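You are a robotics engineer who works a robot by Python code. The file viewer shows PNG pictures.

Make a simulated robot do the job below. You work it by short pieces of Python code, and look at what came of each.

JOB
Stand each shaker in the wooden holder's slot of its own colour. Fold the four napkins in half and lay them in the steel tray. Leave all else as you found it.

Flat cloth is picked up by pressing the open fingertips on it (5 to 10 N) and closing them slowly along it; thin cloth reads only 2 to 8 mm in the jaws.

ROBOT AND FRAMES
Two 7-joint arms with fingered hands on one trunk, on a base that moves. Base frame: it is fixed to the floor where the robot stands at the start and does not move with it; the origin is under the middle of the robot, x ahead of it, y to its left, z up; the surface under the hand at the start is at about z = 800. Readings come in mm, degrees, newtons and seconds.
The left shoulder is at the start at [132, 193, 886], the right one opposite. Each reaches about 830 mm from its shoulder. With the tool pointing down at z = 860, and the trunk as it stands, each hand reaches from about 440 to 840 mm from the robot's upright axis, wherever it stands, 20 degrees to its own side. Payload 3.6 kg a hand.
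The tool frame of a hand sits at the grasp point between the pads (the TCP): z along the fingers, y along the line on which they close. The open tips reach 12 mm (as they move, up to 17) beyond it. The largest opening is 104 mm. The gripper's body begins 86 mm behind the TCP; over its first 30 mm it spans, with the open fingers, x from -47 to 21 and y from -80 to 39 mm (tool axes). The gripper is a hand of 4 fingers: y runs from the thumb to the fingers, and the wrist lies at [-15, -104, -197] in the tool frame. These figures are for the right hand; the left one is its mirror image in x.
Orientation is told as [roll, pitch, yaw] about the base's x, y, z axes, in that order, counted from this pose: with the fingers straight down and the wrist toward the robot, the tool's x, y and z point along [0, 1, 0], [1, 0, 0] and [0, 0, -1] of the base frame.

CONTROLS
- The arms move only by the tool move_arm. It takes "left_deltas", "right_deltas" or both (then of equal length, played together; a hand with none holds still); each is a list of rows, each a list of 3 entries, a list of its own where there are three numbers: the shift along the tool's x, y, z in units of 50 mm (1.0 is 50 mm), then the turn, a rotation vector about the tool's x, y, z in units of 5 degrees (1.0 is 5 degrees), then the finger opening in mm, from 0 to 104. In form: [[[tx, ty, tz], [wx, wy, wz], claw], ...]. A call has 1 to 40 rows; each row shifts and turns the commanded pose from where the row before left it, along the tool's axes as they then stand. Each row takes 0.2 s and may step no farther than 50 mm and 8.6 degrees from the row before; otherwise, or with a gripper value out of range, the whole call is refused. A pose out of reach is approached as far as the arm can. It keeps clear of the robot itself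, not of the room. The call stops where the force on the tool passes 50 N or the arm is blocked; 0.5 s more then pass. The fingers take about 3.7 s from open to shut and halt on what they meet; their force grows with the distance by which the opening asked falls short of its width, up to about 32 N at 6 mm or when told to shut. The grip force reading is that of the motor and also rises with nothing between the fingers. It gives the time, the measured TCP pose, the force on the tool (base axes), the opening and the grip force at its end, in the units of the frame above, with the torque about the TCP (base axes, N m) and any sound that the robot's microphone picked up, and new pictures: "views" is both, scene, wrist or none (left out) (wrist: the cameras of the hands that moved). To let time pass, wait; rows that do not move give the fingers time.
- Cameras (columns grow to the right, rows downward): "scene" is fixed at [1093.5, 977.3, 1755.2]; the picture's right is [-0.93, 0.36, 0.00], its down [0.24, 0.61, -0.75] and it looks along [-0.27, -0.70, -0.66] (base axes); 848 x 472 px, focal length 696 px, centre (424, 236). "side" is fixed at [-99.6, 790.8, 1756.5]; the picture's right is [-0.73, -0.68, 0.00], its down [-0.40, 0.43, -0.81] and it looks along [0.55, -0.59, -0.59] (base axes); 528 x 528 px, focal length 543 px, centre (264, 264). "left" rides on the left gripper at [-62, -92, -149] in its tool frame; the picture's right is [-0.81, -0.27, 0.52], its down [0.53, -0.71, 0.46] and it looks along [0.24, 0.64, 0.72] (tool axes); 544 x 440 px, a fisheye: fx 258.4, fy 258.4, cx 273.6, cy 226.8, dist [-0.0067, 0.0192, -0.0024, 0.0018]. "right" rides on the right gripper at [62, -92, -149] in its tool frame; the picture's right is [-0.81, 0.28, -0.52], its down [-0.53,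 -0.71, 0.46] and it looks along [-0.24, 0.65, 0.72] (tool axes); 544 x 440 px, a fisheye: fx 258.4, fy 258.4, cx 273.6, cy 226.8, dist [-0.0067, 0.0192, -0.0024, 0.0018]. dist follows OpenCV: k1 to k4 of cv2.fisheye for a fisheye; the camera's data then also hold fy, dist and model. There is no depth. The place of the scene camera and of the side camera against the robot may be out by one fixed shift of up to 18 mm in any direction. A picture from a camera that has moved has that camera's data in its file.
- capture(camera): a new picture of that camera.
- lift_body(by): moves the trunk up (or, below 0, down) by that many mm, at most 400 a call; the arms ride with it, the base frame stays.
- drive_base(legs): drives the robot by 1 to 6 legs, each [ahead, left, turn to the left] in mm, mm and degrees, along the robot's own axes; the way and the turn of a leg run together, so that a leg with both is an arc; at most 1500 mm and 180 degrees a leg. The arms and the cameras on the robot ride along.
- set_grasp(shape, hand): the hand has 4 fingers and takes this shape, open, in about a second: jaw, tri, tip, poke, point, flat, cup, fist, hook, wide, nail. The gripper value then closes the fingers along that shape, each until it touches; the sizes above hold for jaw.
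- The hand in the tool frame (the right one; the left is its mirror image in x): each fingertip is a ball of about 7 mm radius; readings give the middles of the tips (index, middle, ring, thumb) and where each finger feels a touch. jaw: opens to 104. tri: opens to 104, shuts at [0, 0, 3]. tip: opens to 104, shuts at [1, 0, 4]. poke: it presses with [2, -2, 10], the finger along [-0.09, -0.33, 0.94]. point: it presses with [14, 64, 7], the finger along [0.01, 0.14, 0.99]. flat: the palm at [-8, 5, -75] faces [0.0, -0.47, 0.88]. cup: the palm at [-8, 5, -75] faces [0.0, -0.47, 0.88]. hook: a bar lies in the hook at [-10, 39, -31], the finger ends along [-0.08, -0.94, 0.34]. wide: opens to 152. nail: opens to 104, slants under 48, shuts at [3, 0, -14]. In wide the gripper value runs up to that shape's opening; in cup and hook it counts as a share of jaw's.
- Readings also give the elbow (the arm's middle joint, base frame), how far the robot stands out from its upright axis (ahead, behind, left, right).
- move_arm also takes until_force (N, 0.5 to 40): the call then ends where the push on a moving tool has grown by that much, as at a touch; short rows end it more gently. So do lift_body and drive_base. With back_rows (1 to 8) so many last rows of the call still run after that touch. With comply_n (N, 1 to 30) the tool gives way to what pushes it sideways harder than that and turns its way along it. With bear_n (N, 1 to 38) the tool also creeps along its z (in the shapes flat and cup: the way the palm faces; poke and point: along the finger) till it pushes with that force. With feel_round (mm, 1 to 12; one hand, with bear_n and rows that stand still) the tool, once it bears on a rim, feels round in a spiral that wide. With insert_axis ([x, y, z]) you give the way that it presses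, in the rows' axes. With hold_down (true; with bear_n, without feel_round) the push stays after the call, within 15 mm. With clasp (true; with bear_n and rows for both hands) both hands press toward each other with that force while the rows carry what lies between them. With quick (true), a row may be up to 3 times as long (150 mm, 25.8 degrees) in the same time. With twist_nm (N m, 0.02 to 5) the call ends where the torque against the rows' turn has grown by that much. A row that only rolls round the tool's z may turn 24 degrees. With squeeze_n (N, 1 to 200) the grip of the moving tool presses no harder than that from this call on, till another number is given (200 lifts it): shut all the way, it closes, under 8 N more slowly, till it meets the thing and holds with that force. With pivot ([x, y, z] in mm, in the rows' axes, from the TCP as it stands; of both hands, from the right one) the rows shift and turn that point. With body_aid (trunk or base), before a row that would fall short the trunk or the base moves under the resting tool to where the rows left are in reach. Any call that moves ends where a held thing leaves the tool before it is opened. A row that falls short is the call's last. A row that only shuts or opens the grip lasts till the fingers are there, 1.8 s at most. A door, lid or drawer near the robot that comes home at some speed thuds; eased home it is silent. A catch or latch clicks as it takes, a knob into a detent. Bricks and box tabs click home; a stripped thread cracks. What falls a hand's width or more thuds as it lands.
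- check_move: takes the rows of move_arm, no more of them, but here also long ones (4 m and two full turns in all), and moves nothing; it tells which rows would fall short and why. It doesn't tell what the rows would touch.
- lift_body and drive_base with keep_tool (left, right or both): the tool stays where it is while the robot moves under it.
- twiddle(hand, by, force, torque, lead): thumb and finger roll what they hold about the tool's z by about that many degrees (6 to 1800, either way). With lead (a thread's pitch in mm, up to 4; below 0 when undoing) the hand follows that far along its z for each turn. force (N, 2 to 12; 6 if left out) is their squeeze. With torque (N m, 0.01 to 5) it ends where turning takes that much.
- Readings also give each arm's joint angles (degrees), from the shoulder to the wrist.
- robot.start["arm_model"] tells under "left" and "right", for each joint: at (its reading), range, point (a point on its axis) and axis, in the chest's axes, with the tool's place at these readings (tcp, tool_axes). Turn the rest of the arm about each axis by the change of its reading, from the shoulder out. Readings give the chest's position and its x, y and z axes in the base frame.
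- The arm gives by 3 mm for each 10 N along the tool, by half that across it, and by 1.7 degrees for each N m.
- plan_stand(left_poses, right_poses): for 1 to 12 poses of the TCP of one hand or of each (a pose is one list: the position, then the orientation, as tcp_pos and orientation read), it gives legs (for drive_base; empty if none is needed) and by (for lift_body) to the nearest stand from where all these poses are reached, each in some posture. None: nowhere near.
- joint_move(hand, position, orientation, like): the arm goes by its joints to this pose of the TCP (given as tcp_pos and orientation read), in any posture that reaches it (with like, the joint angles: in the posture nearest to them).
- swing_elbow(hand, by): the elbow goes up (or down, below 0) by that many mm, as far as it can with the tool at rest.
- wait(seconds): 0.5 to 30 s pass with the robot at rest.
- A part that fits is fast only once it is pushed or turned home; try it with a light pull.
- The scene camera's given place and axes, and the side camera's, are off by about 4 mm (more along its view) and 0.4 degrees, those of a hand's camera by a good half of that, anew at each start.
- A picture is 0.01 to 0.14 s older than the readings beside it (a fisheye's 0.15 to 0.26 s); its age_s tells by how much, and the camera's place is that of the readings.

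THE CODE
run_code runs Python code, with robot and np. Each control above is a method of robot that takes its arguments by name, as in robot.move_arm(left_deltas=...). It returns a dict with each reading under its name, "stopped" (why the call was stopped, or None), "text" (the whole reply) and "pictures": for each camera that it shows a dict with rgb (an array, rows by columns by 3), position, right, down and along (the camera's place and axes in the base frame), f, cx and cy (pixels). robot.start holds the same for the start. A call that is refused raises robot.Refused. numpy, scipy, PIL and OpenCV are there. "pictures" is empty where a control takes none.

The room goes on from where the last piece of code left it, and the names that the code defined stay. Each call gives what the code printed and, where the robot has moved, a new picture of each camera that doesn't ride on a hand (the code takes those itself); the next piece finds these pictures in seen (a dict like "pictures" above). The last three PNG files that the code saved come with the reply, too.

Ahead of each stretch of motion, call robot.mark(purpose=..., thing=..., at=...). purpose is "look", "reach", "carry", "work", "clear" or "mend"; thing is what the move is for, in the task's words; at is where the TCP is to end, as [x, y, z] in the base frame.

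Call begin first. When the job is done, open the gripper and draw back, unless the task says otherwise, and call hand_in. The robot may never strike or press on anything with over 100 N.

Request:
begin()

```text
The code runs in /workdir/runs/start0.
time: 0.0
left_tcp_pos: [532.9, 233.5, 1028.7]
left_orientation: [-0.1, 0.2, 0.2]
left_contact_force: [0.0, 0.0, 0.0]
left_moment: [0.0, 0.0, 0.0]
left_width: 103.7
left_gripper_force: 0.1
left_shape: jaw
left_fingertips: [[-5.5, 57.3, 3.2], [10.5, 58.8, 4.0], [28.7, 60.0, -0.4], [0.1, -59.2, 2.1]]
left_joint angles: [165.2, 48.9, -64.7, 93.3, 87.4, -111.4, 43.2]
left_elbow: [318.0, 411.0, 1014.0]
right_tcp_pos: [471.7, -258.9, 975.1]
right_orientation: [0.1, -0.1, 0.0]
right_contact_force: [0.0, 0.0, 0.0]
right_moment: [0.0, 0.0, 0.0]
right_width: 103.7
right_gripper_force: 0.1
right_shape: jaw
right_fingertips: [[6.6, 58.3, 2.6], [-10.9, 59.3, 4.2], [-28.7, 59.1, 0.4], [-0.4, -59.3, 2.3]]
right_joint angles: [164.1, 64.2, -65.0, 113.4, -85.1, 108.4, -130.6]
right_elbow: [264.0, -462.0, 977.0]
trunk travel left (down, up): [-123.0, 413.0]
robot x, y, heading: [-0.6, 2.9, -0.1]
stands out: [610.0, 300.0, 490.0, 540.0]
chest position: [117.9, -0.0, 900.1]
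chest axes: [[0.7209, 0.0, -0.693], [0.0, 1.0, 0.0], [0.693, 0.0, 0.7209]]
at 0 s; pictures: scene, side
```

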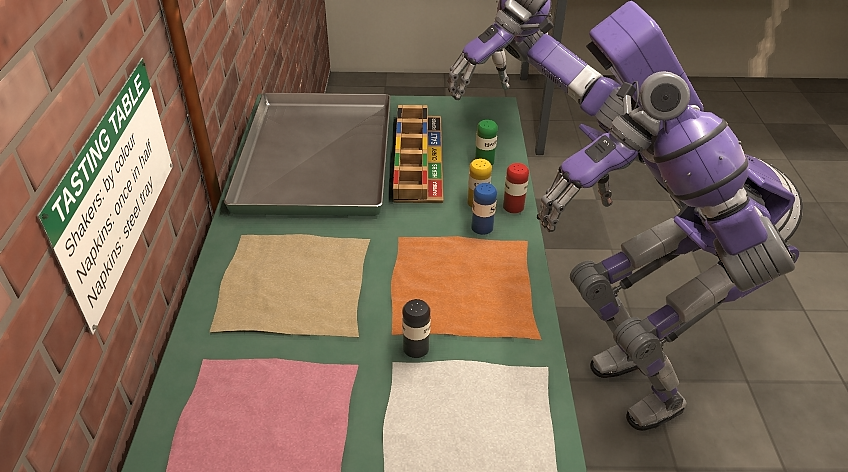

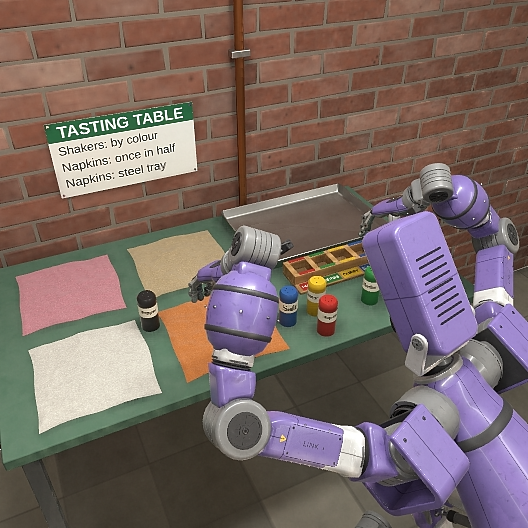

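```python
import numpy as np, cv2, json
from PIL import Image
print(robot.start.keys())
for k,v in robot.start.items():
    if k not in ('pictures','text'): print(k, v)
P={}
for c in ['scene','side','left','right']:
    r=robot.capture(camera=c)
    print(r.keys())
    p=r['pictures'][c]; P[c]=p
    print({k:v for k,v in p.items() if k!='rgb'})
def save(img,name,s=1,box=None):
    im=Image.fromarray(img)
    if box: im=im.crop(box)
    im=im.resize((int(im.width*s),int(im.height*s)),Image.LANCZOS)
    im.save(name)
save(P['left']['rgb'],'l.png',2);save(P['right']['rgb'],'r.png',2)
save(P['scene']['rgb'],'s.png',5,(360,80,560,260))
```

```text
dict_keys(['stopped', 'text', 'time', 'left_tcp_pos', 'left_orientation', 'left_contact_force', 'left_moment', 'left_width', 'left_gripper_force', 'left_shape', 'left_fingertips', 'left_joint angles', 'left_elbow', 'right_tcp_pos', 'right_orientation', 'right_contact_force', 'right_moment', 'right_width', 'right_gripper_force', 'right_shape', 'right_fingertips', 'right_joint angles', 'right_elbow', 'trunk travel left (down, up)', 'robot x, y, heading', 'stands out', 'chest position', 'chest axes', 'pictures', 'arm_model'])
stopped None
time 0.0
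left_tcp_pos [532.9, 233.5, 1028.7]
left_orientation [-0.1, 0.2, 0.2]
left_contact_force [0.0, 0.0, 0.0]
left_moment [0.0, 0.0, 0.0]
left_width 103.7
left_gripper_force 0.1
left_shape jaw
left_fingertips [[-5.5, 57.3, 3.2], [10.5, 58.8, 4.0], [28.7, 60.0, -0.4], [0.1, -59.2, 2.1]]
left_joint angles [165.2, 48.9, -64.7, 93.3, 87.4, -111.4, 43.2]
left_elbow [318.0, 411.0, 1014.0]
right_tcp_pos [471.7, -258.9, 975.1]
right_orientation [0.1, -0.1, 0.0]
right_contact_force [0.0, 0.0, 0.0]
right_moment [0.0, 0.0, 0.0]
right_width 103.7
right_gripper_force 0.1
right_shape jaw
right_fingertips [[6.6, 58.3, 2.6], [-10.9, 59.3, 4.2], [-28.7, 59.1, 0.4], [-0.4, -59.3, 2.3]]
right_joint angles [164.1, 64.2, -65.0, 113.4, -85.1, 108.4, -130.6]
right_elbow [264.0, -462.0, 977.0]
trunk travel left (down, up) [-123.0, 413.0]
robot x, y, heading [-0.6, 2.9, -0.1]
stands out [610.0, 300.0, 490.0, 540.0]
chest position [117.9, -0.0, 900.1]
chest axes [[0.7209, 0.0, -0.693], [0.0, 1.0, 0.0], [0.693, 0.0, 0.7209]]
arm_model {'left': {'at': [165.19, 48.93, -64.65, 93.25, 87.35, -111.38, 43.23], 'range': [[-66.0, 170.0], [-23.0, 147.0], [-147.0, 147.0], [2.0, 144.0], [-164.0, 164.0], [-115.0, 115.0], [-172.0, 172.0]], 'point': [[20.0, 124.6, 0.0], [20.0, 192.6, 0.0], [35.7, 263.2, 59.4], [65.4, 410.5, 220.6], [47.0, 372.9, 307.7], [-1.7, 248.5, 450.8], [52.5, 248.5, 441.9]], 'axis': [[0.0, -1.0, 0.0], [-0.9668, 0.0, 0.2557], [-0.168, -0.7539, -0.6351], [0.9562, -0.2812, 0.0809], [0.2488, 0.6355, -0.7309], [-0.1098, -0.7313, -0.6732], [-0.9868, -0.001, 0.162]], 'slides': [False, False, False, False, False, False, False], 'tcp': [210.0, 233.5, 380.3], 'tool_axes': [[-0.0016, 1.0, -0.0036], [0.7232, 0.0036, 0.6906], [0.6906, -0.0015, -0.7232]]}, 'right': {'at': [164.13, 64.19, -65.03, 113.39, -85.1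, 108.35, -130.64], 'range': [[-66.0, 170.0], [-23.0, 147.0], [-147.0, 147.0], [2.0, 144.0], [-164.0, 164.0], [-115.0, 115.0], [-172.0, 172.0]], 'point': [[20.0, -124.6, 0.0], [20.0, -192.6, 0.0], [31.1, -276.9, 39.2], [51.8, -462.0, 156.9], [33.0, -415.2, 239.4], [-9.1, -274.3, 368.7], [45.2, -274.2, 360.1]], 'axis': [[0.0, -1.0, 0.0], [0.9619, 0.0, -0.2734], [0.119, -0.9003, 0.4187], [-0.9759, -0.1838, -0.1177], [-0.2152, 0.7196, 0.6602], [-0.1198, 0.6515, -0.7491], [0.9877, 0.0015, -0.1567]], 'slides': [False, False, False, False, False, False, False], 'tcp': [203.0, -258.9, 299.3], 'tool_axes': [[-0.0015, 1.0, 0.0005], [0.7195, 0.0007, 0.6945], [0.6945, 0.0014, -0.7195]]}}
dict_keys(['stopped', 'text', 'taken', 'pictures'])
{'position': array([1093.5,  977.3, 1755.2]), 'right': array([-0.9336,  0.3582,  0.    ]), 'down': array([ 0.2358,  0.6145, -0.7528]), 'along': array([-0.2697, -0.7029, -0.6582]), 'f': 695.7, 'cx': 424.0, 'cy': 236.0, 'age_s': 0.107}
dict_keys(['stopped', 'text', 'taken', 'pictures'])
{'position': array([ -99.6,  790.8, 1756.5]), 'right': array([-0.7304, -0.683 ,  0.    ]), 'down': array([-0.4042,  0.4322, -0.8061]), 'along': array([ 0.5506, -0.5888, -0.5918]), 'f': 543.4, 'cx': 264.0, 'cy': 264.0, 'age_s': 0.073}
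dict_keys(['stopped', 'text', 'taken', 'pictures'])
{'position': array([ 441.6,  171.4, 1178. ]), 'right': array([-0.2736, -0.8119, -0.5158]), 'down': array([-0.716 ,  0.53  , -0.4543]), 'along': array([ 0.6421,  0.245 , -0.7264]), 'f': 258.4, 'cx': 273.6, 'cy': 226.8, 'fy': 258.4, 'dist': array([-0.0067,  0.0192, -0.0024,  0.0018]), 'model': 'fisheye', 'age_s': 0.222}
dict_keys(['stopped', 'text', 'taken', 'pictures'])
{'position': array([ 379.6, -197.4, 1123.8]), 'right': array([ 0.2738, -0.8113,  0.5166]), 'down': array([-0.7118, -0.5322, -0.4585]), 'along': array([ 0.6469, -0.2422, -0.7231]), 'f': 258.4, 'cx': 273.6, 'cy': 226.8, 'fy': 258.4, 'dist': array([-0.0067,  0.0192, -0.0024,  0.0018]), 'model': 'fisheye', 'age_s': 0.202}
at 0 s; pictures: l.png, r.png, s.png
```

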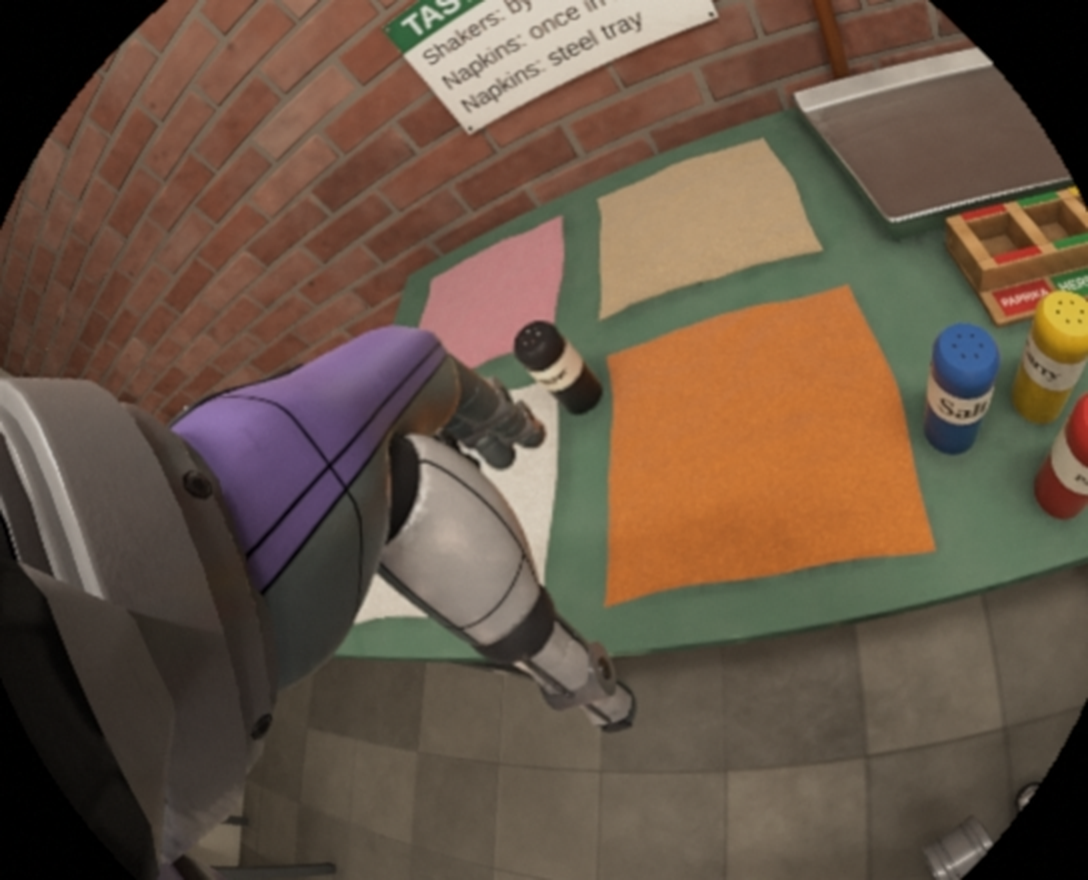

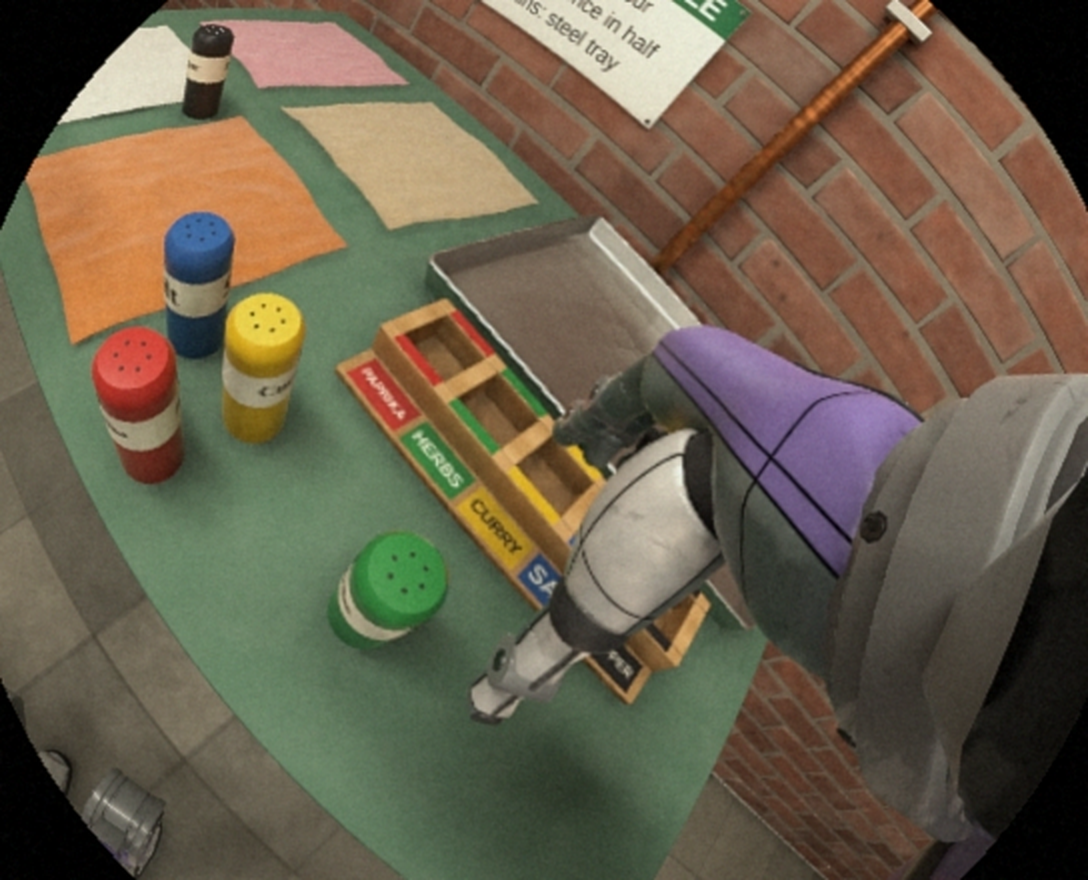

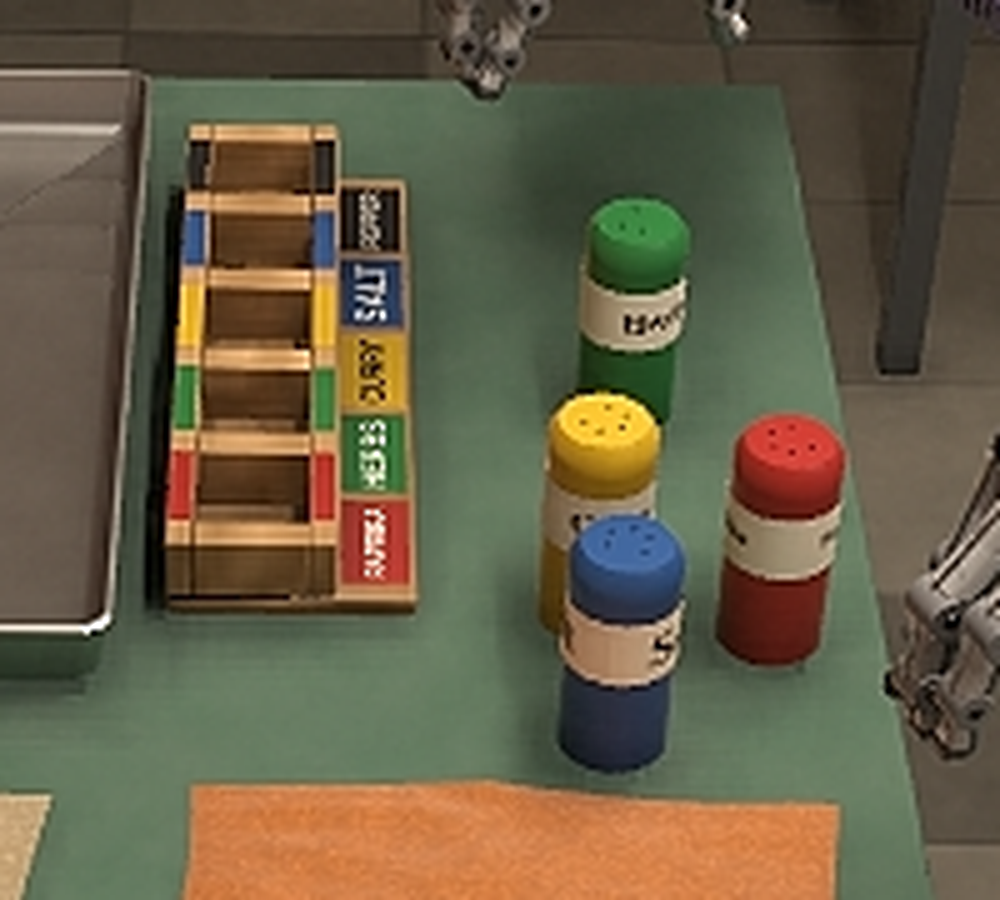

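```python
from scipy.spatial.transform import Rotation as Rot
from scipy.optimize import least_squares
def ray(p,u,v):
    x=(u-p['cx'])/p['f']; y=(v-p['cy'])/p.get('fy',p['f'])
    if p.get('model')=='fisheye':
        td=np.hypot(x,y); k=p['dist']; t=td
        for i in range(12):
            t=td/(1+k[0]*t**2+k[1]*t**4+k[2]*t**6+k[3]*t**8)
        s=np.sin(t)/max(td,1e-9); d=np.array([x*s,y*s,np.cos(t)])
    else: d=np.array([x,y,1.]); d/=np.linalg.norm(d)
    return np.array(p['position'],float), d[0]*np.array(p['right'])+d[1]*np.array(p['down'])+d[2]*np.array(p['along'])
def proj(p,X):
    X=np.asarray(X,float); d=X-np.array(p['position'])
    x=d@np.array(p['right']);y=d@np.array(p['down']);z=d@np.array(p['along'])
    if p.get('model')=='fisheye':
        r=np.hypot(x,y); t=np.arctan2(r,z);k=p['dist']
        td=t*(1+k[0]*t**2+k[1]*t**4+k[2]*t**6+k[3]*t**8); s=td/np.maximum(r,1e-9)
        return np.stack([p['cx']+p['f']*x*s,p['cy']+p['fy']*y*s],-1)
    return np.stack([p['cx']+p['f']*x/z,p['cy']+p['f']*y/z],-1)
def onz(p,u,v,z):
    o,d=ray(p,u,v); return o+d*(z-o[2])/d[2]
def tri(obs):
    A=np.zeros((3,3));b=np.zeros(3)
    for p,u,v in obs:
        o,d=ray(p,u,v);M=np.eye(3)-np.outer(d,d);A+=M;b+=M@o
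    X=np.linalg.solve(A,b)
    return X,[np.round(proj(p,X)-[u,v],1).tolist() for p,u,v in obs]
def zoom(p,box,s,name,grid=20,pts=None):
    img=p['rgb'] if isinstance(p,dict) else p
    x0,y0,x1,y1=box
    im=cv2.resize(np.ascontiguousarray(img[y0:y1,x0:x1]),None,fx=s,fy=s,interpolation=cv2.INTER_CUBIC)
    if grid:
        for x in range((x0//grid+1)*grid,x1,grid):
            X=int((x-x0+.5)*s); cv2.line(im,(X,0),(X,10),(255,255,0),1); cv2.putText(im,str(x),(X-12,22),0,.4,(255,255,0),1)
        for y in range((y0//grid+1)*grid,y1,grid):
            Y=int((y-y0+.5)*s); cv2.line(im,(0,Y),(10,Y),(255,255,0),1); cv2.putText(im,str(y),(12,Y+4),0,.4,(255,255,0),1)
    if pts is not None:
        for q in pts:
            cv2.circle(im,(int((q[0]-x0+.5)*s),int((q[1]-y0+.5)*s)),2,(0,255,255),-1)
    Image.fromarray(im).save(name)
np.set_printoptions(precision=1,suppress=True)
L,R_,S,D=P['left'],P['right'],P['scene'],P['side']
def h(x,y): return (x/2-.25,y/2-.25)
# napkin corners
pairs={'or_farR':[(L,*h(849,286)),(R_,*h(347,244)),(S,398.5,237.2)],
'or_nearR':[(L,*h(935,550)),(R_,*h(72,344)),(S,527,241)],
'or_farL':[(L,*h(607,357)),(R_,*h(241,117)),(S,390,337)],
'be_nearR':[(L,*h(822,250)),(R_,*h(388,229)),(S,370,239)],
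'be_farR':[(L,*h(765,141)),(R_,*h(538,203)),(S,241,235)],
'be_nearL':[(L,*h(600,320)),(R_,*h(283,108)),(S,359,337)],
'be_farL':[(L,*h(597,200)),(R_,*h(433,103)),(S,210,332)],
'blue top':[(L,*h(967,346)),(R_,*h(199,229)),(S,485.5,188.5)],
'yel top':[(L,*h(1068,313)),(R_,*h(268,317)),(S,480.5,163.8)],
'blk top':[(L,*h(533,335)),(R_,*h(214,30)),(S,417,306)],
}
for k,o in pairs.items():
    print(k,tri(o[:2]),tri(o))
zoom(D,(0,170,400,470),3,'d.png')
zoom(S,(150,80,600,472),2.5,'s.png')
```

```text
or_farR (array([746.3, -44. , 802.6]), [[-0.4, -1.2], [-0.9, 0.9]]) (array([750.5, -46.9, 802.3]), [[-0.7, -2.9], [1.4, 0.8], [2.9, 2.2]])
or_nearR (array([506. ,  57.3, 799.9]), [[-0.5, -1.3], [-1.0, 0.9]]) (array([507.2,  54.9, 802. ]), [[0.5, -3.4], [0.3, 0.2], [2.3, 1.1]])
or_farL (array([850.3, 198. , 796.4]), [[-0.1, -0.4], [-0.3, 0.3]]) (array([853. , 195.9, 797.2]), [[0.1, -1.9], [1.1, 0.0], [3.1, 2.0]])
be_nearR (array([805.4, -58.2, 800.4]), [[-0.1, -0.4], [-0.3, 0.3]]) (array([808.1, -61.3, 802. ]), [[-0.0, -2.3], [1.8, -0.1], [2.8, 2.9]])
be_farR (array([1044.6, -160.4,  799.5]), [[-0.3, -1.0], [-0.8, 0.7]]) (array([1053.9, -165.7,  799.7]), [[-0.9, -2.7], [1.8, 0.6], [3.4, 4.7]])
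be_nearL (array([909.9, 182.1, 797.2]), [[-0.3, -0.9], [-0.6, 0.6]]) (array([907.4, 178.8, 801.2]), [[0.5, -2.2], [-0.0, 0.0], [2.0, 2.1]])
be_farL (array([1157.9,   81.6,  796.1]), [[-0.2, -0.7], [-0.5, 0.5]]) (array([1153. ,   77.8,  801.9]), [[0.5, -2.2], [0.5, -0.2], [2.7, 4.1]])
blue top (array([574.2, -13.6, 901.6]), [[-0.4, -1.0], [-0.8, 0.7]]) (array([575.2, -16.2, 903.6]), [[0.6, -3.5], [1.3, 0.0], [2.2, 1.9]])
yel top (array([548.9, -93.5, 900.3]), [[-0.5, -1.3], [-1.2, 1.2]]) (array([549.6, -96.3, 903.3]), [[0.7, -4.2], [1.5, 0.3], [2.1, 2.4]])
blk top (array([815.7, 237. , 902.5]), [[-0.2, -0.4], [-0.3, 0.3]]) (array([816.7, 234.8, 903.8]), [[0.3, -1.8], [0.8, -0.1], [2.5, 1.8]])
at 0 s; pictures: d.png, s.png
```

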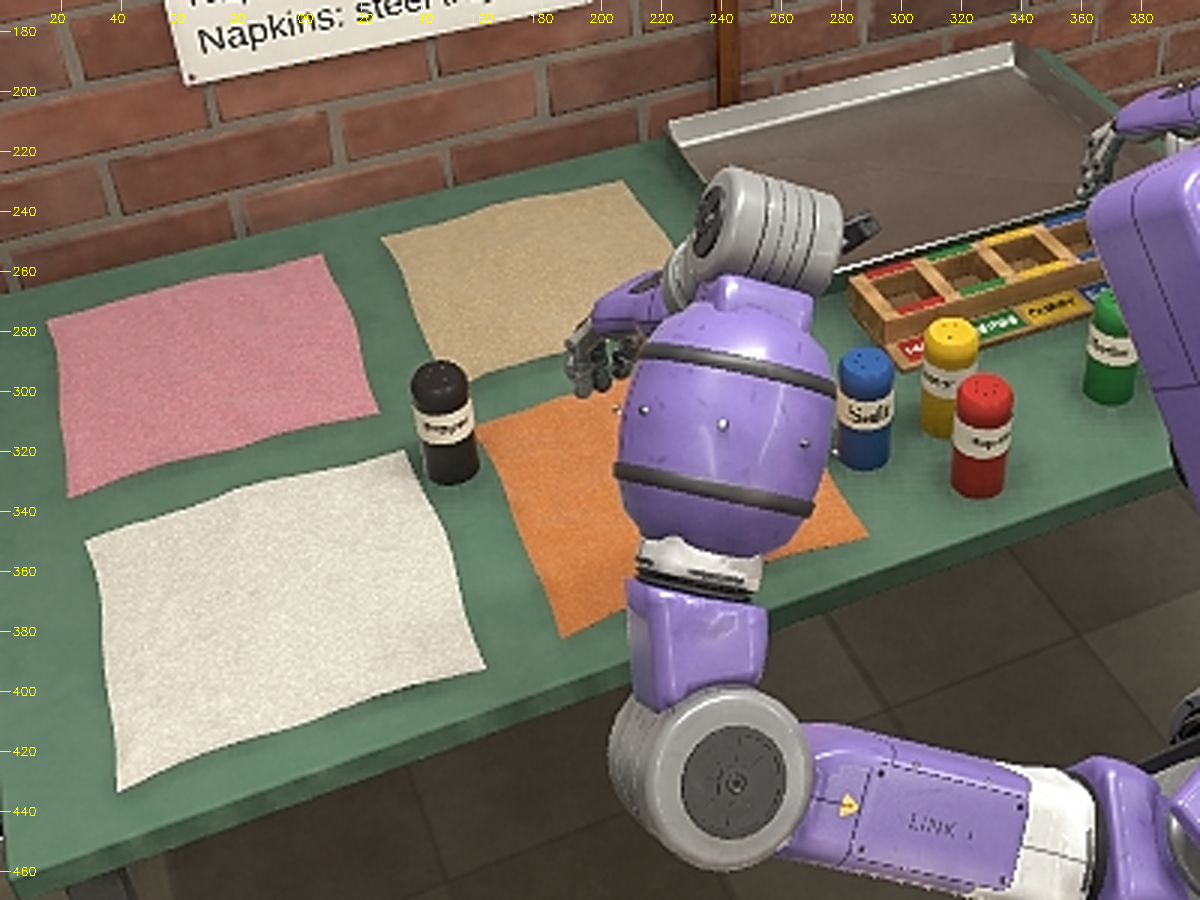

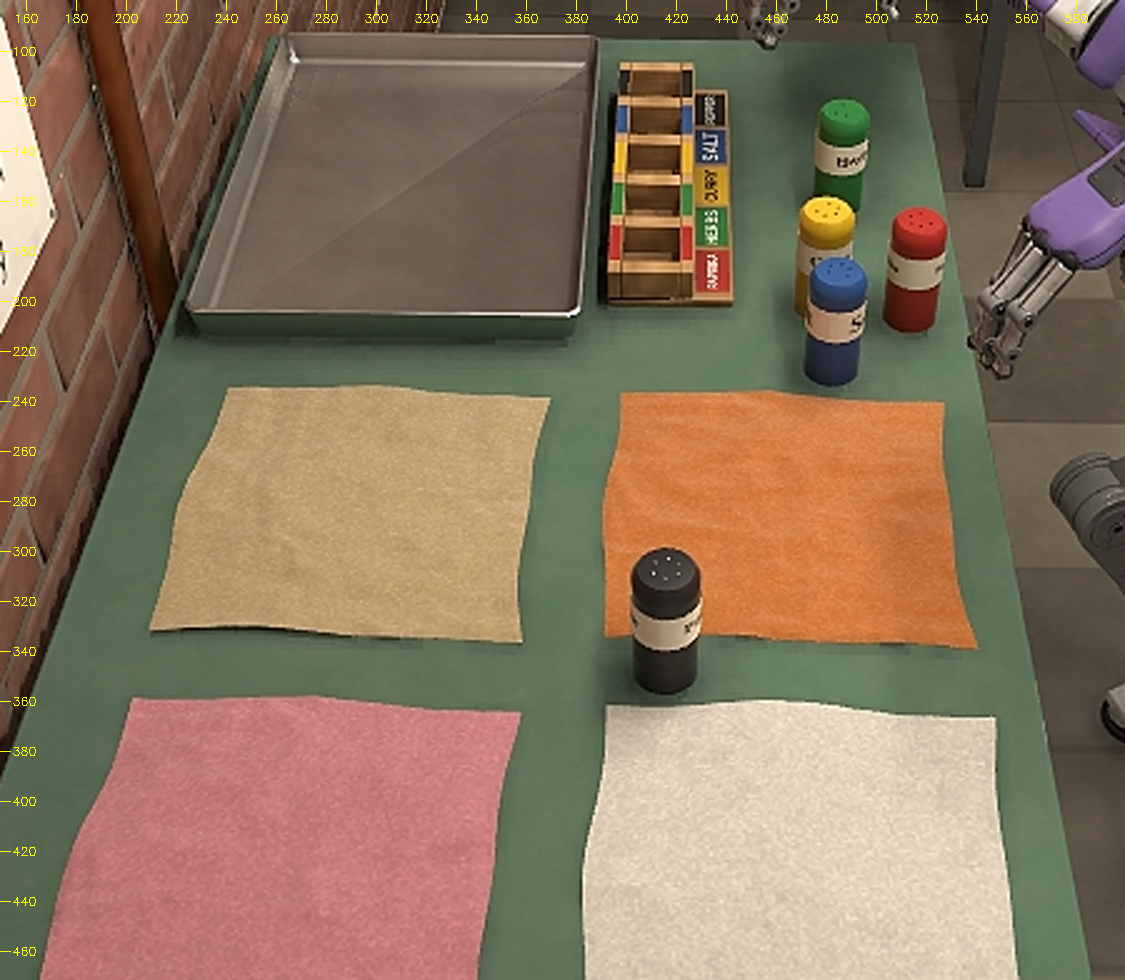

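```python
zoom(R_,(150,130,380,360),5,'a.png',10)
zoom(L,(400,20,544,280),5,'b.png',10)
zoom(D,(265,225,395,345),8,'c.png',10)
```

```text
at 0 s; pictures: a.png, b.png, c.png
```

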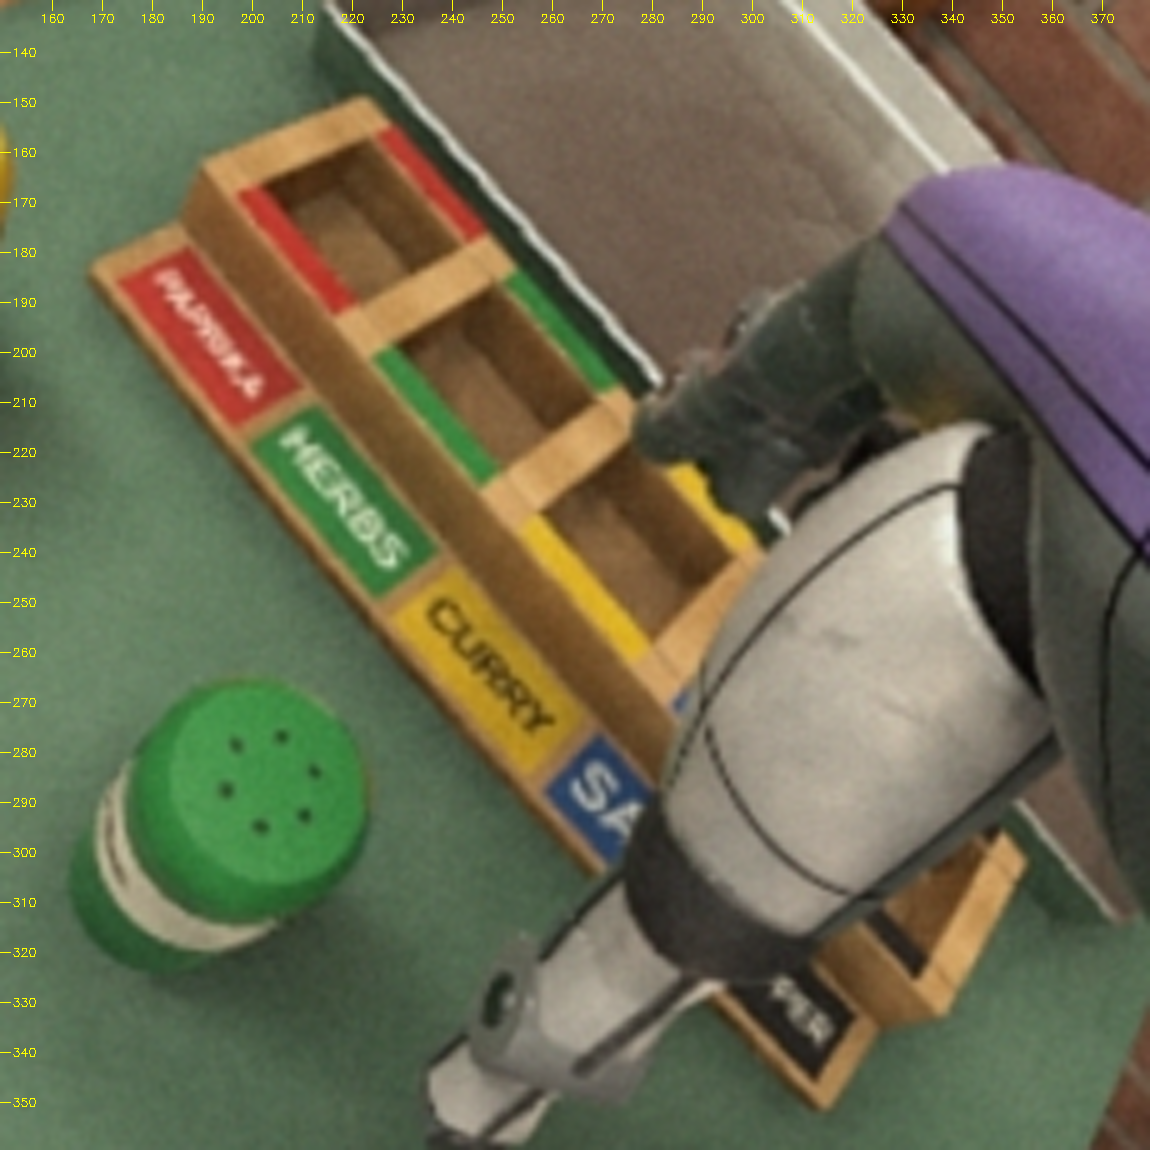

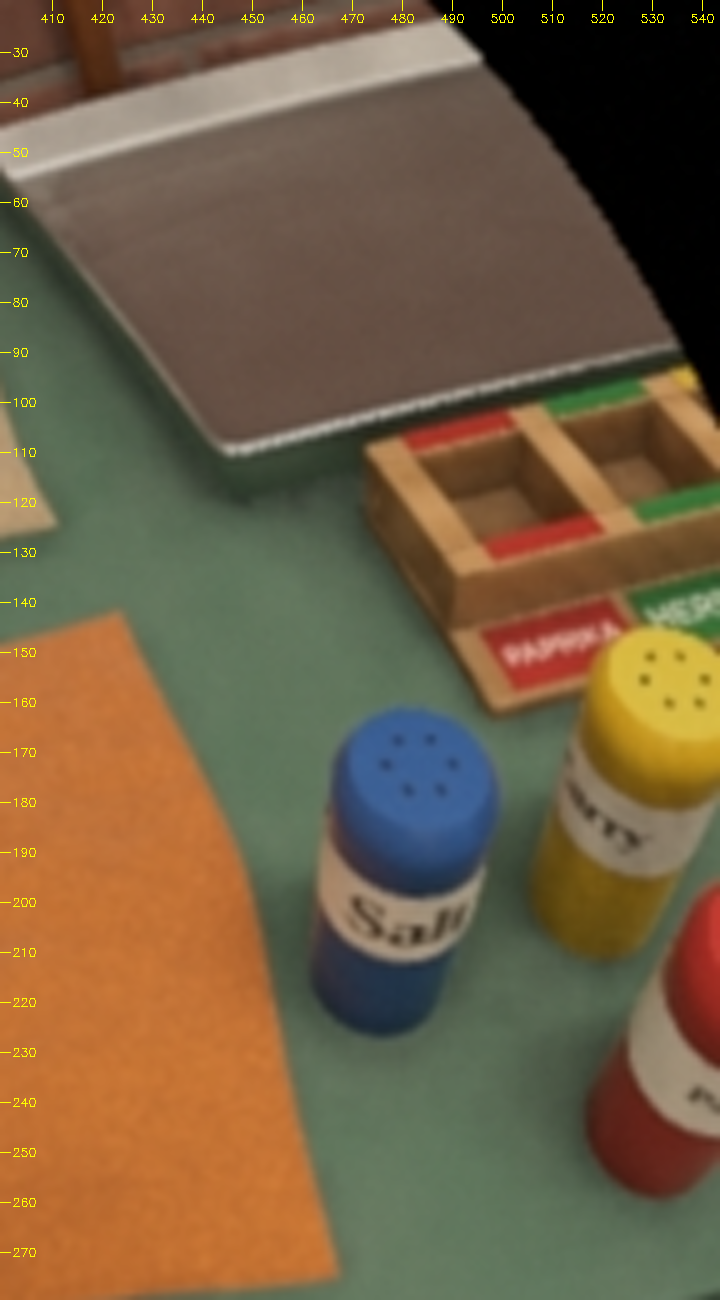

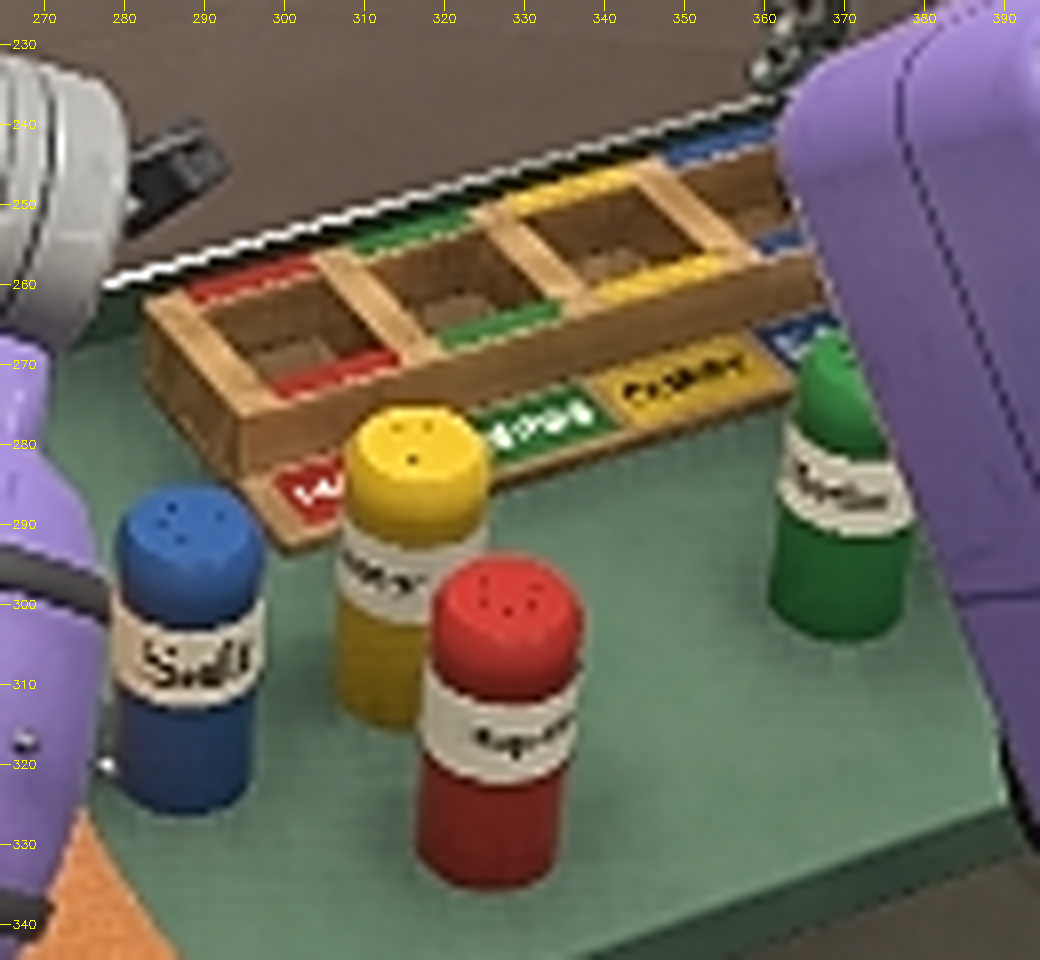

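```python
zoom(S,(375,90,465,210),9,'a.png',10)
zoom(R_,(20,90,170,260),6,'b.png',10)
zoom(S,(455,105,545,245),8,'c.png',10)
```

```text
at 0 s; pictures: a.png, b.png, c.png
```

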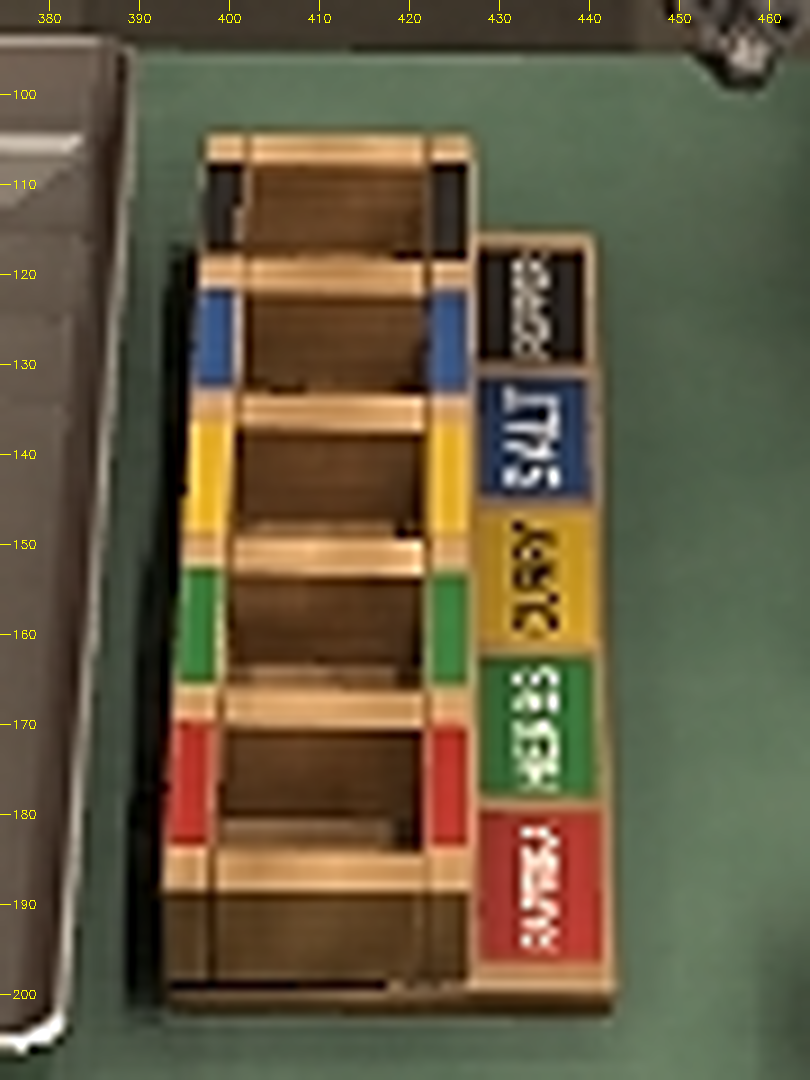

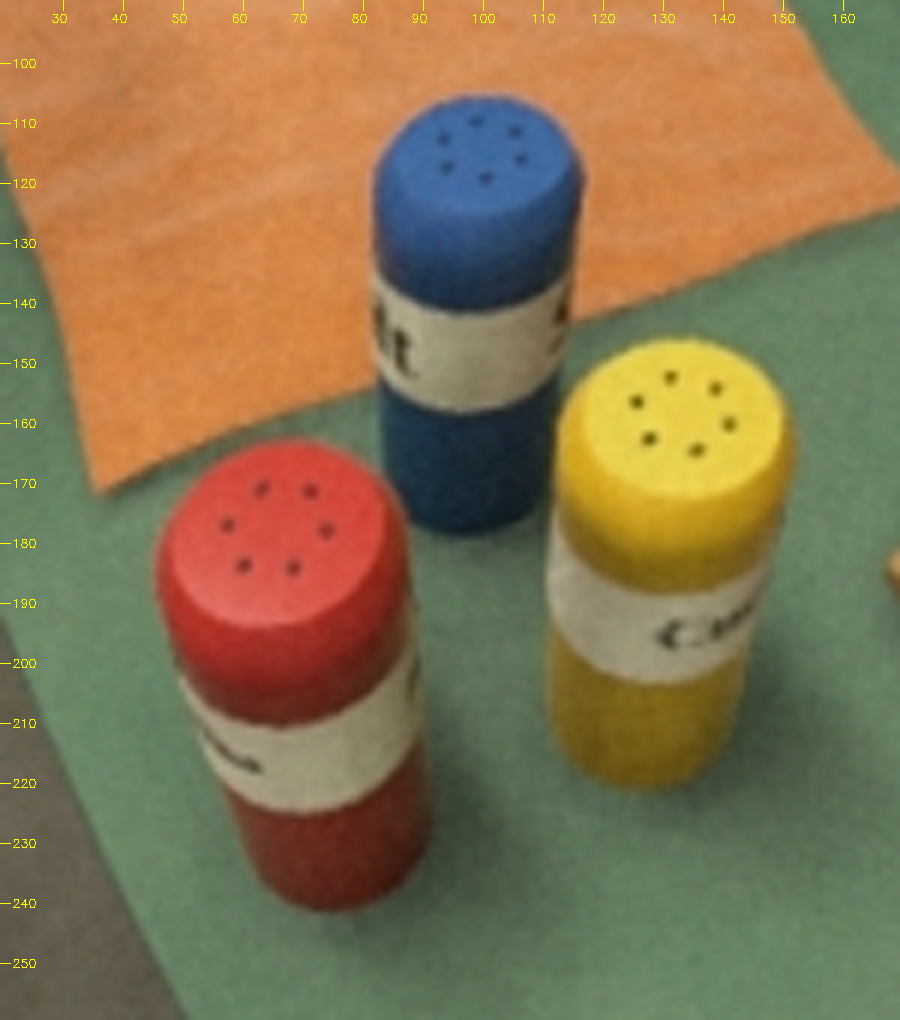

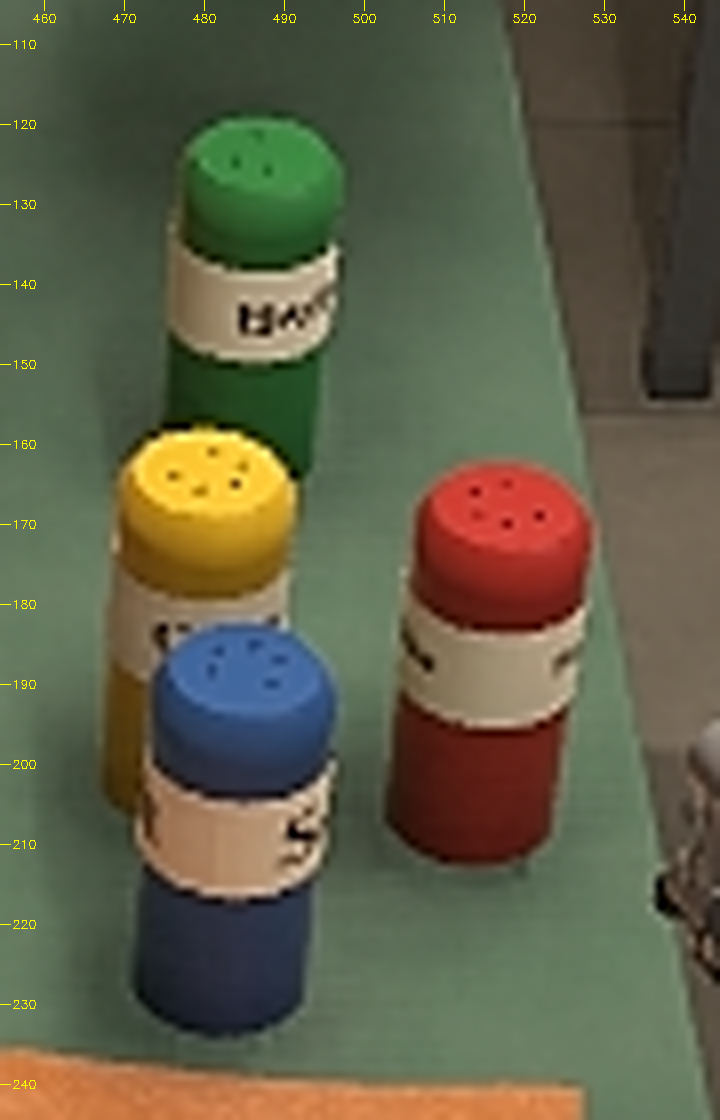

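```python
def Z(x0,y0,s): return lambda X,Y:(x0+X/s-.5,y0+Y/s-.5)
rA=Z(150,130,5); lB=Z(400,20,5); dC=Z(265,225,8); sA=Z(375,90,9); rB=Z(20,90,6); sC=Z(455,105,8); dD=Z(0,170,3); sS=Z(150,80,2.5)
OB={
'or_farR':{'L':lB(122,610),'R':h(347,244),'S':sS(621,393)},
'or_nearR':{'L':lB(340,1277),'R':rB(95,496),'S':sC(584,1088),'D':dD(870,537)},
'or_farL':{'L':h(607,357),'R':h(241,117),'S':sS(605,637),'D':dD(476,425)},
'or_nearL':{'L':h(606,606),'S':sS(978,649),'D':dD(562,639)},
'be_nearR':{'L':lB(58,525),'R':h(388,229),'S':sS(551,398)},
'be_farR':{'L':h(765,141),'R':h(538,203),'S':sS(229,388),'D':dD(624,180)},
'be_nearL':{'L':h(600,320),'R':h(283,108),'S':sS(522,642)},
'be_farL':{'L':h(597,200),'R':h(433,103),'S':sS(150,630),'D':dD(381,238)},
'pk_nearR':{'S':sS(521,713),'D':dD(380,413),'R':h(258,87)},
'pk_farR':{'S':sS(133,698),'D':dD(322,254),'L':h(563,217),'R':h(408,85)},
'wh_farR':{'S':sS(607,705),'D':dD(405,450)},
'wh_nearR':{'S':sS(996,717),'D':dD(487,669)},
'blue':{'L':lB(419,765),'R':rB(481,150),'S':sC(247,665),'D':dC(192,520)},
'yellow':{'L':lB(675,680),'R':rB(683,413),'S':sC(207,471),'D':dC(417,440)},
'red':{'R':rB(277,528),'S':sC(507,503),'D':dC(510,591)},
'green':{'R':rA(271,782),'S':sC(263,152)},
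'black':{'L':h(533,335),'R':h(214,30),'S':sS(667,568),'D':dD(439,372)},
'h_fl':{'L':lB(364,447),'R':rA(366,95),'S':sA(162,890),'D':dC(143,298)},
'h_nl':{'L':lB(456,574),'R':rA(201,164),'S':sA(470,890),'D':dC(240,416)},
'h_fr':{'R':rA(1027,861),'S':sA(204,134)},
'h_nr':{'R':rA(944,1015),'S':sA(472,134)},
'hb_nl':{'L':lB(495,709),'R':rA(90,266),'S':sA(617,992),'D':dC(287,545)},
'hb_nr':{'R':rA(829,1104),'S':sA(596,232)},
}
C0={'L':L,'R':R_,'S':S,'D':D}
def adj(p,dp,w):
    q=dict(p); M=Rot.from_rotvec(np.radians(w)).as_matrix()
    q['position']=np.array(p['position'])+dp
    for k in ('right','down','along'): q[k]=M@np.array(p[k])
    return q
names=list(OB); X0=np.array([tri([(C0[c],*uv) for c,uv in OB[n].items()])[0] for n in names])
def cams(x):
    return {c:adj(C0[c],x[6*i:6*i+3]+(x[24:27] if c in'SD' else 0),x[6*i+3:6*i+6]) for i,c in enumerate('LRSD')}
def res(x):
    C=cams(x); X=x[27:].reshape(-1,3); r=[]
    for n,Xi in zip(names,X):
        for c,uv in OB[n].items(): r+=list((proj(C[c],Xi)-uv)/0.5)
    for i,c in enumerate('LRSD'):
        r+=list(x[6*i:6*i+3]/(1.5 if c in'LR' else 3))+list(x[6*i+3:6*i+6]/(.15 if c in'LR' else .3))
    r+=list(x[24:27]/9)
    zs=[Xi[2] for n,Xi in zip(names,X) if n[:2] in('or','be','pk','wh')]
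    r+=list((np.array(zs)-np.mean(zs))/1.0)
    zs=[Xi[2] for n,Xi in zip(names,X) if n in('blue','yellow','red','green','black')]
    r+=list((np.array(zs)-np.mean(zs))/.3)
    zs=[Xi[2] for n,Xi in zip(names,X) if n[:2]=='h_']
    r+=list((np.array(zs)-np.mean(zs))/.3)
    return np.array(r)
sol=least_squares(res,np.r_[np.zeros(27),X0.ravel()],loss='soft_l1')
CB=cams(sol.x); PT=dict(zip(names,sol.x[27:].reshape(-1,3))); XB=sol.x[:27].copy()
print(np.round(XB,2).tolist())
for n in names: print(n,PT[n],{c:np.round(proj(CB[c],PT[n])-uv,1).tolist() for c,uv in OB[n].items()})
for a,b in [('h_fl','h_fr'),('h_nl','h_nr'),('h_fl','h_nl'),('h_fr','h_nr'),('hb_nl','hb_nr')]:
    d=PT[a]-PT[b]; print(a,b,np.linalg.norm(d),np.degrees(np.arctan2(d[1],d[0])))
for uv in [(517.5,96.5),(540,236),(586,470)]: print(onz(CB['S'],*uv,800))
```

```text
[0.95, 0.49, -0.15, -0.05, -0.04, -0.01, -0.99, -0.35, 0.33, -0.06, 0.09, 0.09, 0.33, -1.84, -1.46, 0.47, 0.6, -0.0, -0.24, 1.11, 0.63, 0.1, 0.01, 0.27, 0.85, -5.53, -8.68]
or_farR [750.  -44.1 799.8] {'L': [-0.7, 0.4], 'R': [0.3, 0.5], 'S': [0.1, -0.1]}
or_nearR [505.1  57.6 798.8] {'L': [-0.1, 0.0], 'R': [-0.3, 0.1], 'S': [-0.2, -0.0], 'D': [0.0, -0.5]}
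or_farL [847.  196.9 798.7] {'L': [0.6, -0.1], 'R': [-0.1, -0.6], 'S': [-0.0, -0.3], 'D': [-1.3, 0.6]}
or_nearL [603.7 299.5 798.6] {'L': [-0.1, 0.1], 'S': [0.0, -0.1], 'D': [0.0, -0.2]}
be_nearR [805.8 -58.3 799.4] {'L': [-0.1, 0.4], 'R': [0.2, 0.1], 'S': [-0.0, -0.1]}
be_farR [1048.9 -161.4  798.7] {'L': [-0.6, -1.1], 'R': [0.3, 0.3], 'S': [0.4, -0.0], 'D': [-0.2, 0.1]}
be_nearL [904.4 182.  799.4] {'L': [0.4, 0.1], 'R': [-1.2, -0.1], 'S': [-0.4, 0.0]}
be_farL [1147.3   80.9  799.5] {'L': [0.9, -0.3], 'R': [-0.9, -0.1], 'S': [-0.1, 0.3], 'D': [0.2, -0.1]}
pk_nearR [922.4 241.7 799.1] {'S': [0.1, -0.1], 'D': [-0.3, -0.2], 'R': [-0.0, 0.3]}
pk_farR [1166.4  138.7  799.4] {'S': [0.1, 0.5], 'D': [0.1, 0.0], 'L': [0.2, -0.4], 'R': [0.2, -0.2]}
wh_farR [865.5 255.4 798.9] {'S': [0.1, -0.1], 'D': [-0.1, -0.1]}
wh_nearR [621.  357.5 799.1] {'S': [-0.0, -0.1], 'D': [-0.1, 0.0]}
blue [574.6 -13.8 901. ] {'L': [0.1, -0.2], 'R': [-0.1, -0.0], 'S': [-0.0, 0.3], 'D': [-0.0, 0.1]}
yellow [548.6 -93.7 900.9] {'L': [-0.2, -0.3], 'R': [-0.1, -0.0], 'S': [0.2, 0.0], 'D': [0.4, 0.1]}
red [481.8 -54.2 901. ] {'R': [0.0, -0.0], 'S': [-0.0, 0.0], 'D': [0.0, 0.1]}
green [ 469.4 -229.8  900.9] {'R': [0.0, -0.1], 'S': [0.2, -0.2]}
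black [816.7 238.5 901. ] {'L': [-0.3, 0.6], 'R': [0.3, 0.1], 'S': [-0.3, -0.3], 'D': [0.2, 0.7]}
h_fl [ 722.1 -158.1  834.8] {'L': [-0.1, 0.0], 'R': [-0.0, 0.2], 'S': [-0.1, -0.1], 'D': [-0.0, 0.3]}
h_nl [ 653.3 -131.5  834.7] {'L': [0.2, 0.2], 'R': [0.2, -0.3], 'S': [0.1, 0.3], 'D': [0.1, -0.2]}
h_fr [ 596.4 -482.2  834.7] {'R': [0.2, -0.3], 'S': [0.4, -0.2]}
h_nr [ 527.7 -455.2  834.8] {'R': [0.0, 0.1], 'S': [-0.1, 0.3]}
hb_nl [ 619.8 -119.2  804.1] {'L': [0.0, -0.0], 'R': [-0.2, 0.0], 'S': [-0.1, 0.2], 'D': [0.2, -0.4]}
hb_nr [ 495.9 -439.5  806.7] {'R': [-0.1, 0.0], 'S': [-0.1, -0.2]}
h_fl h_fr 347.66334675111017 68.80485985759356
h_nl h_nr 347.1284019406895 68.7905557962856
h_fl h_nl 73.76795719100045 -21.070769313540467
h_fr h_nr 73.85542660294652 -21.485917307962566
hb_nl hb_nr 343.4373871776542 68.85527084050253
[ 263.2 -466.8  800. ]
[474.7  55.3 800. ]
[661.5 549.2 800. ]
at 0 s; pictures: none, as the robot has not moved
```

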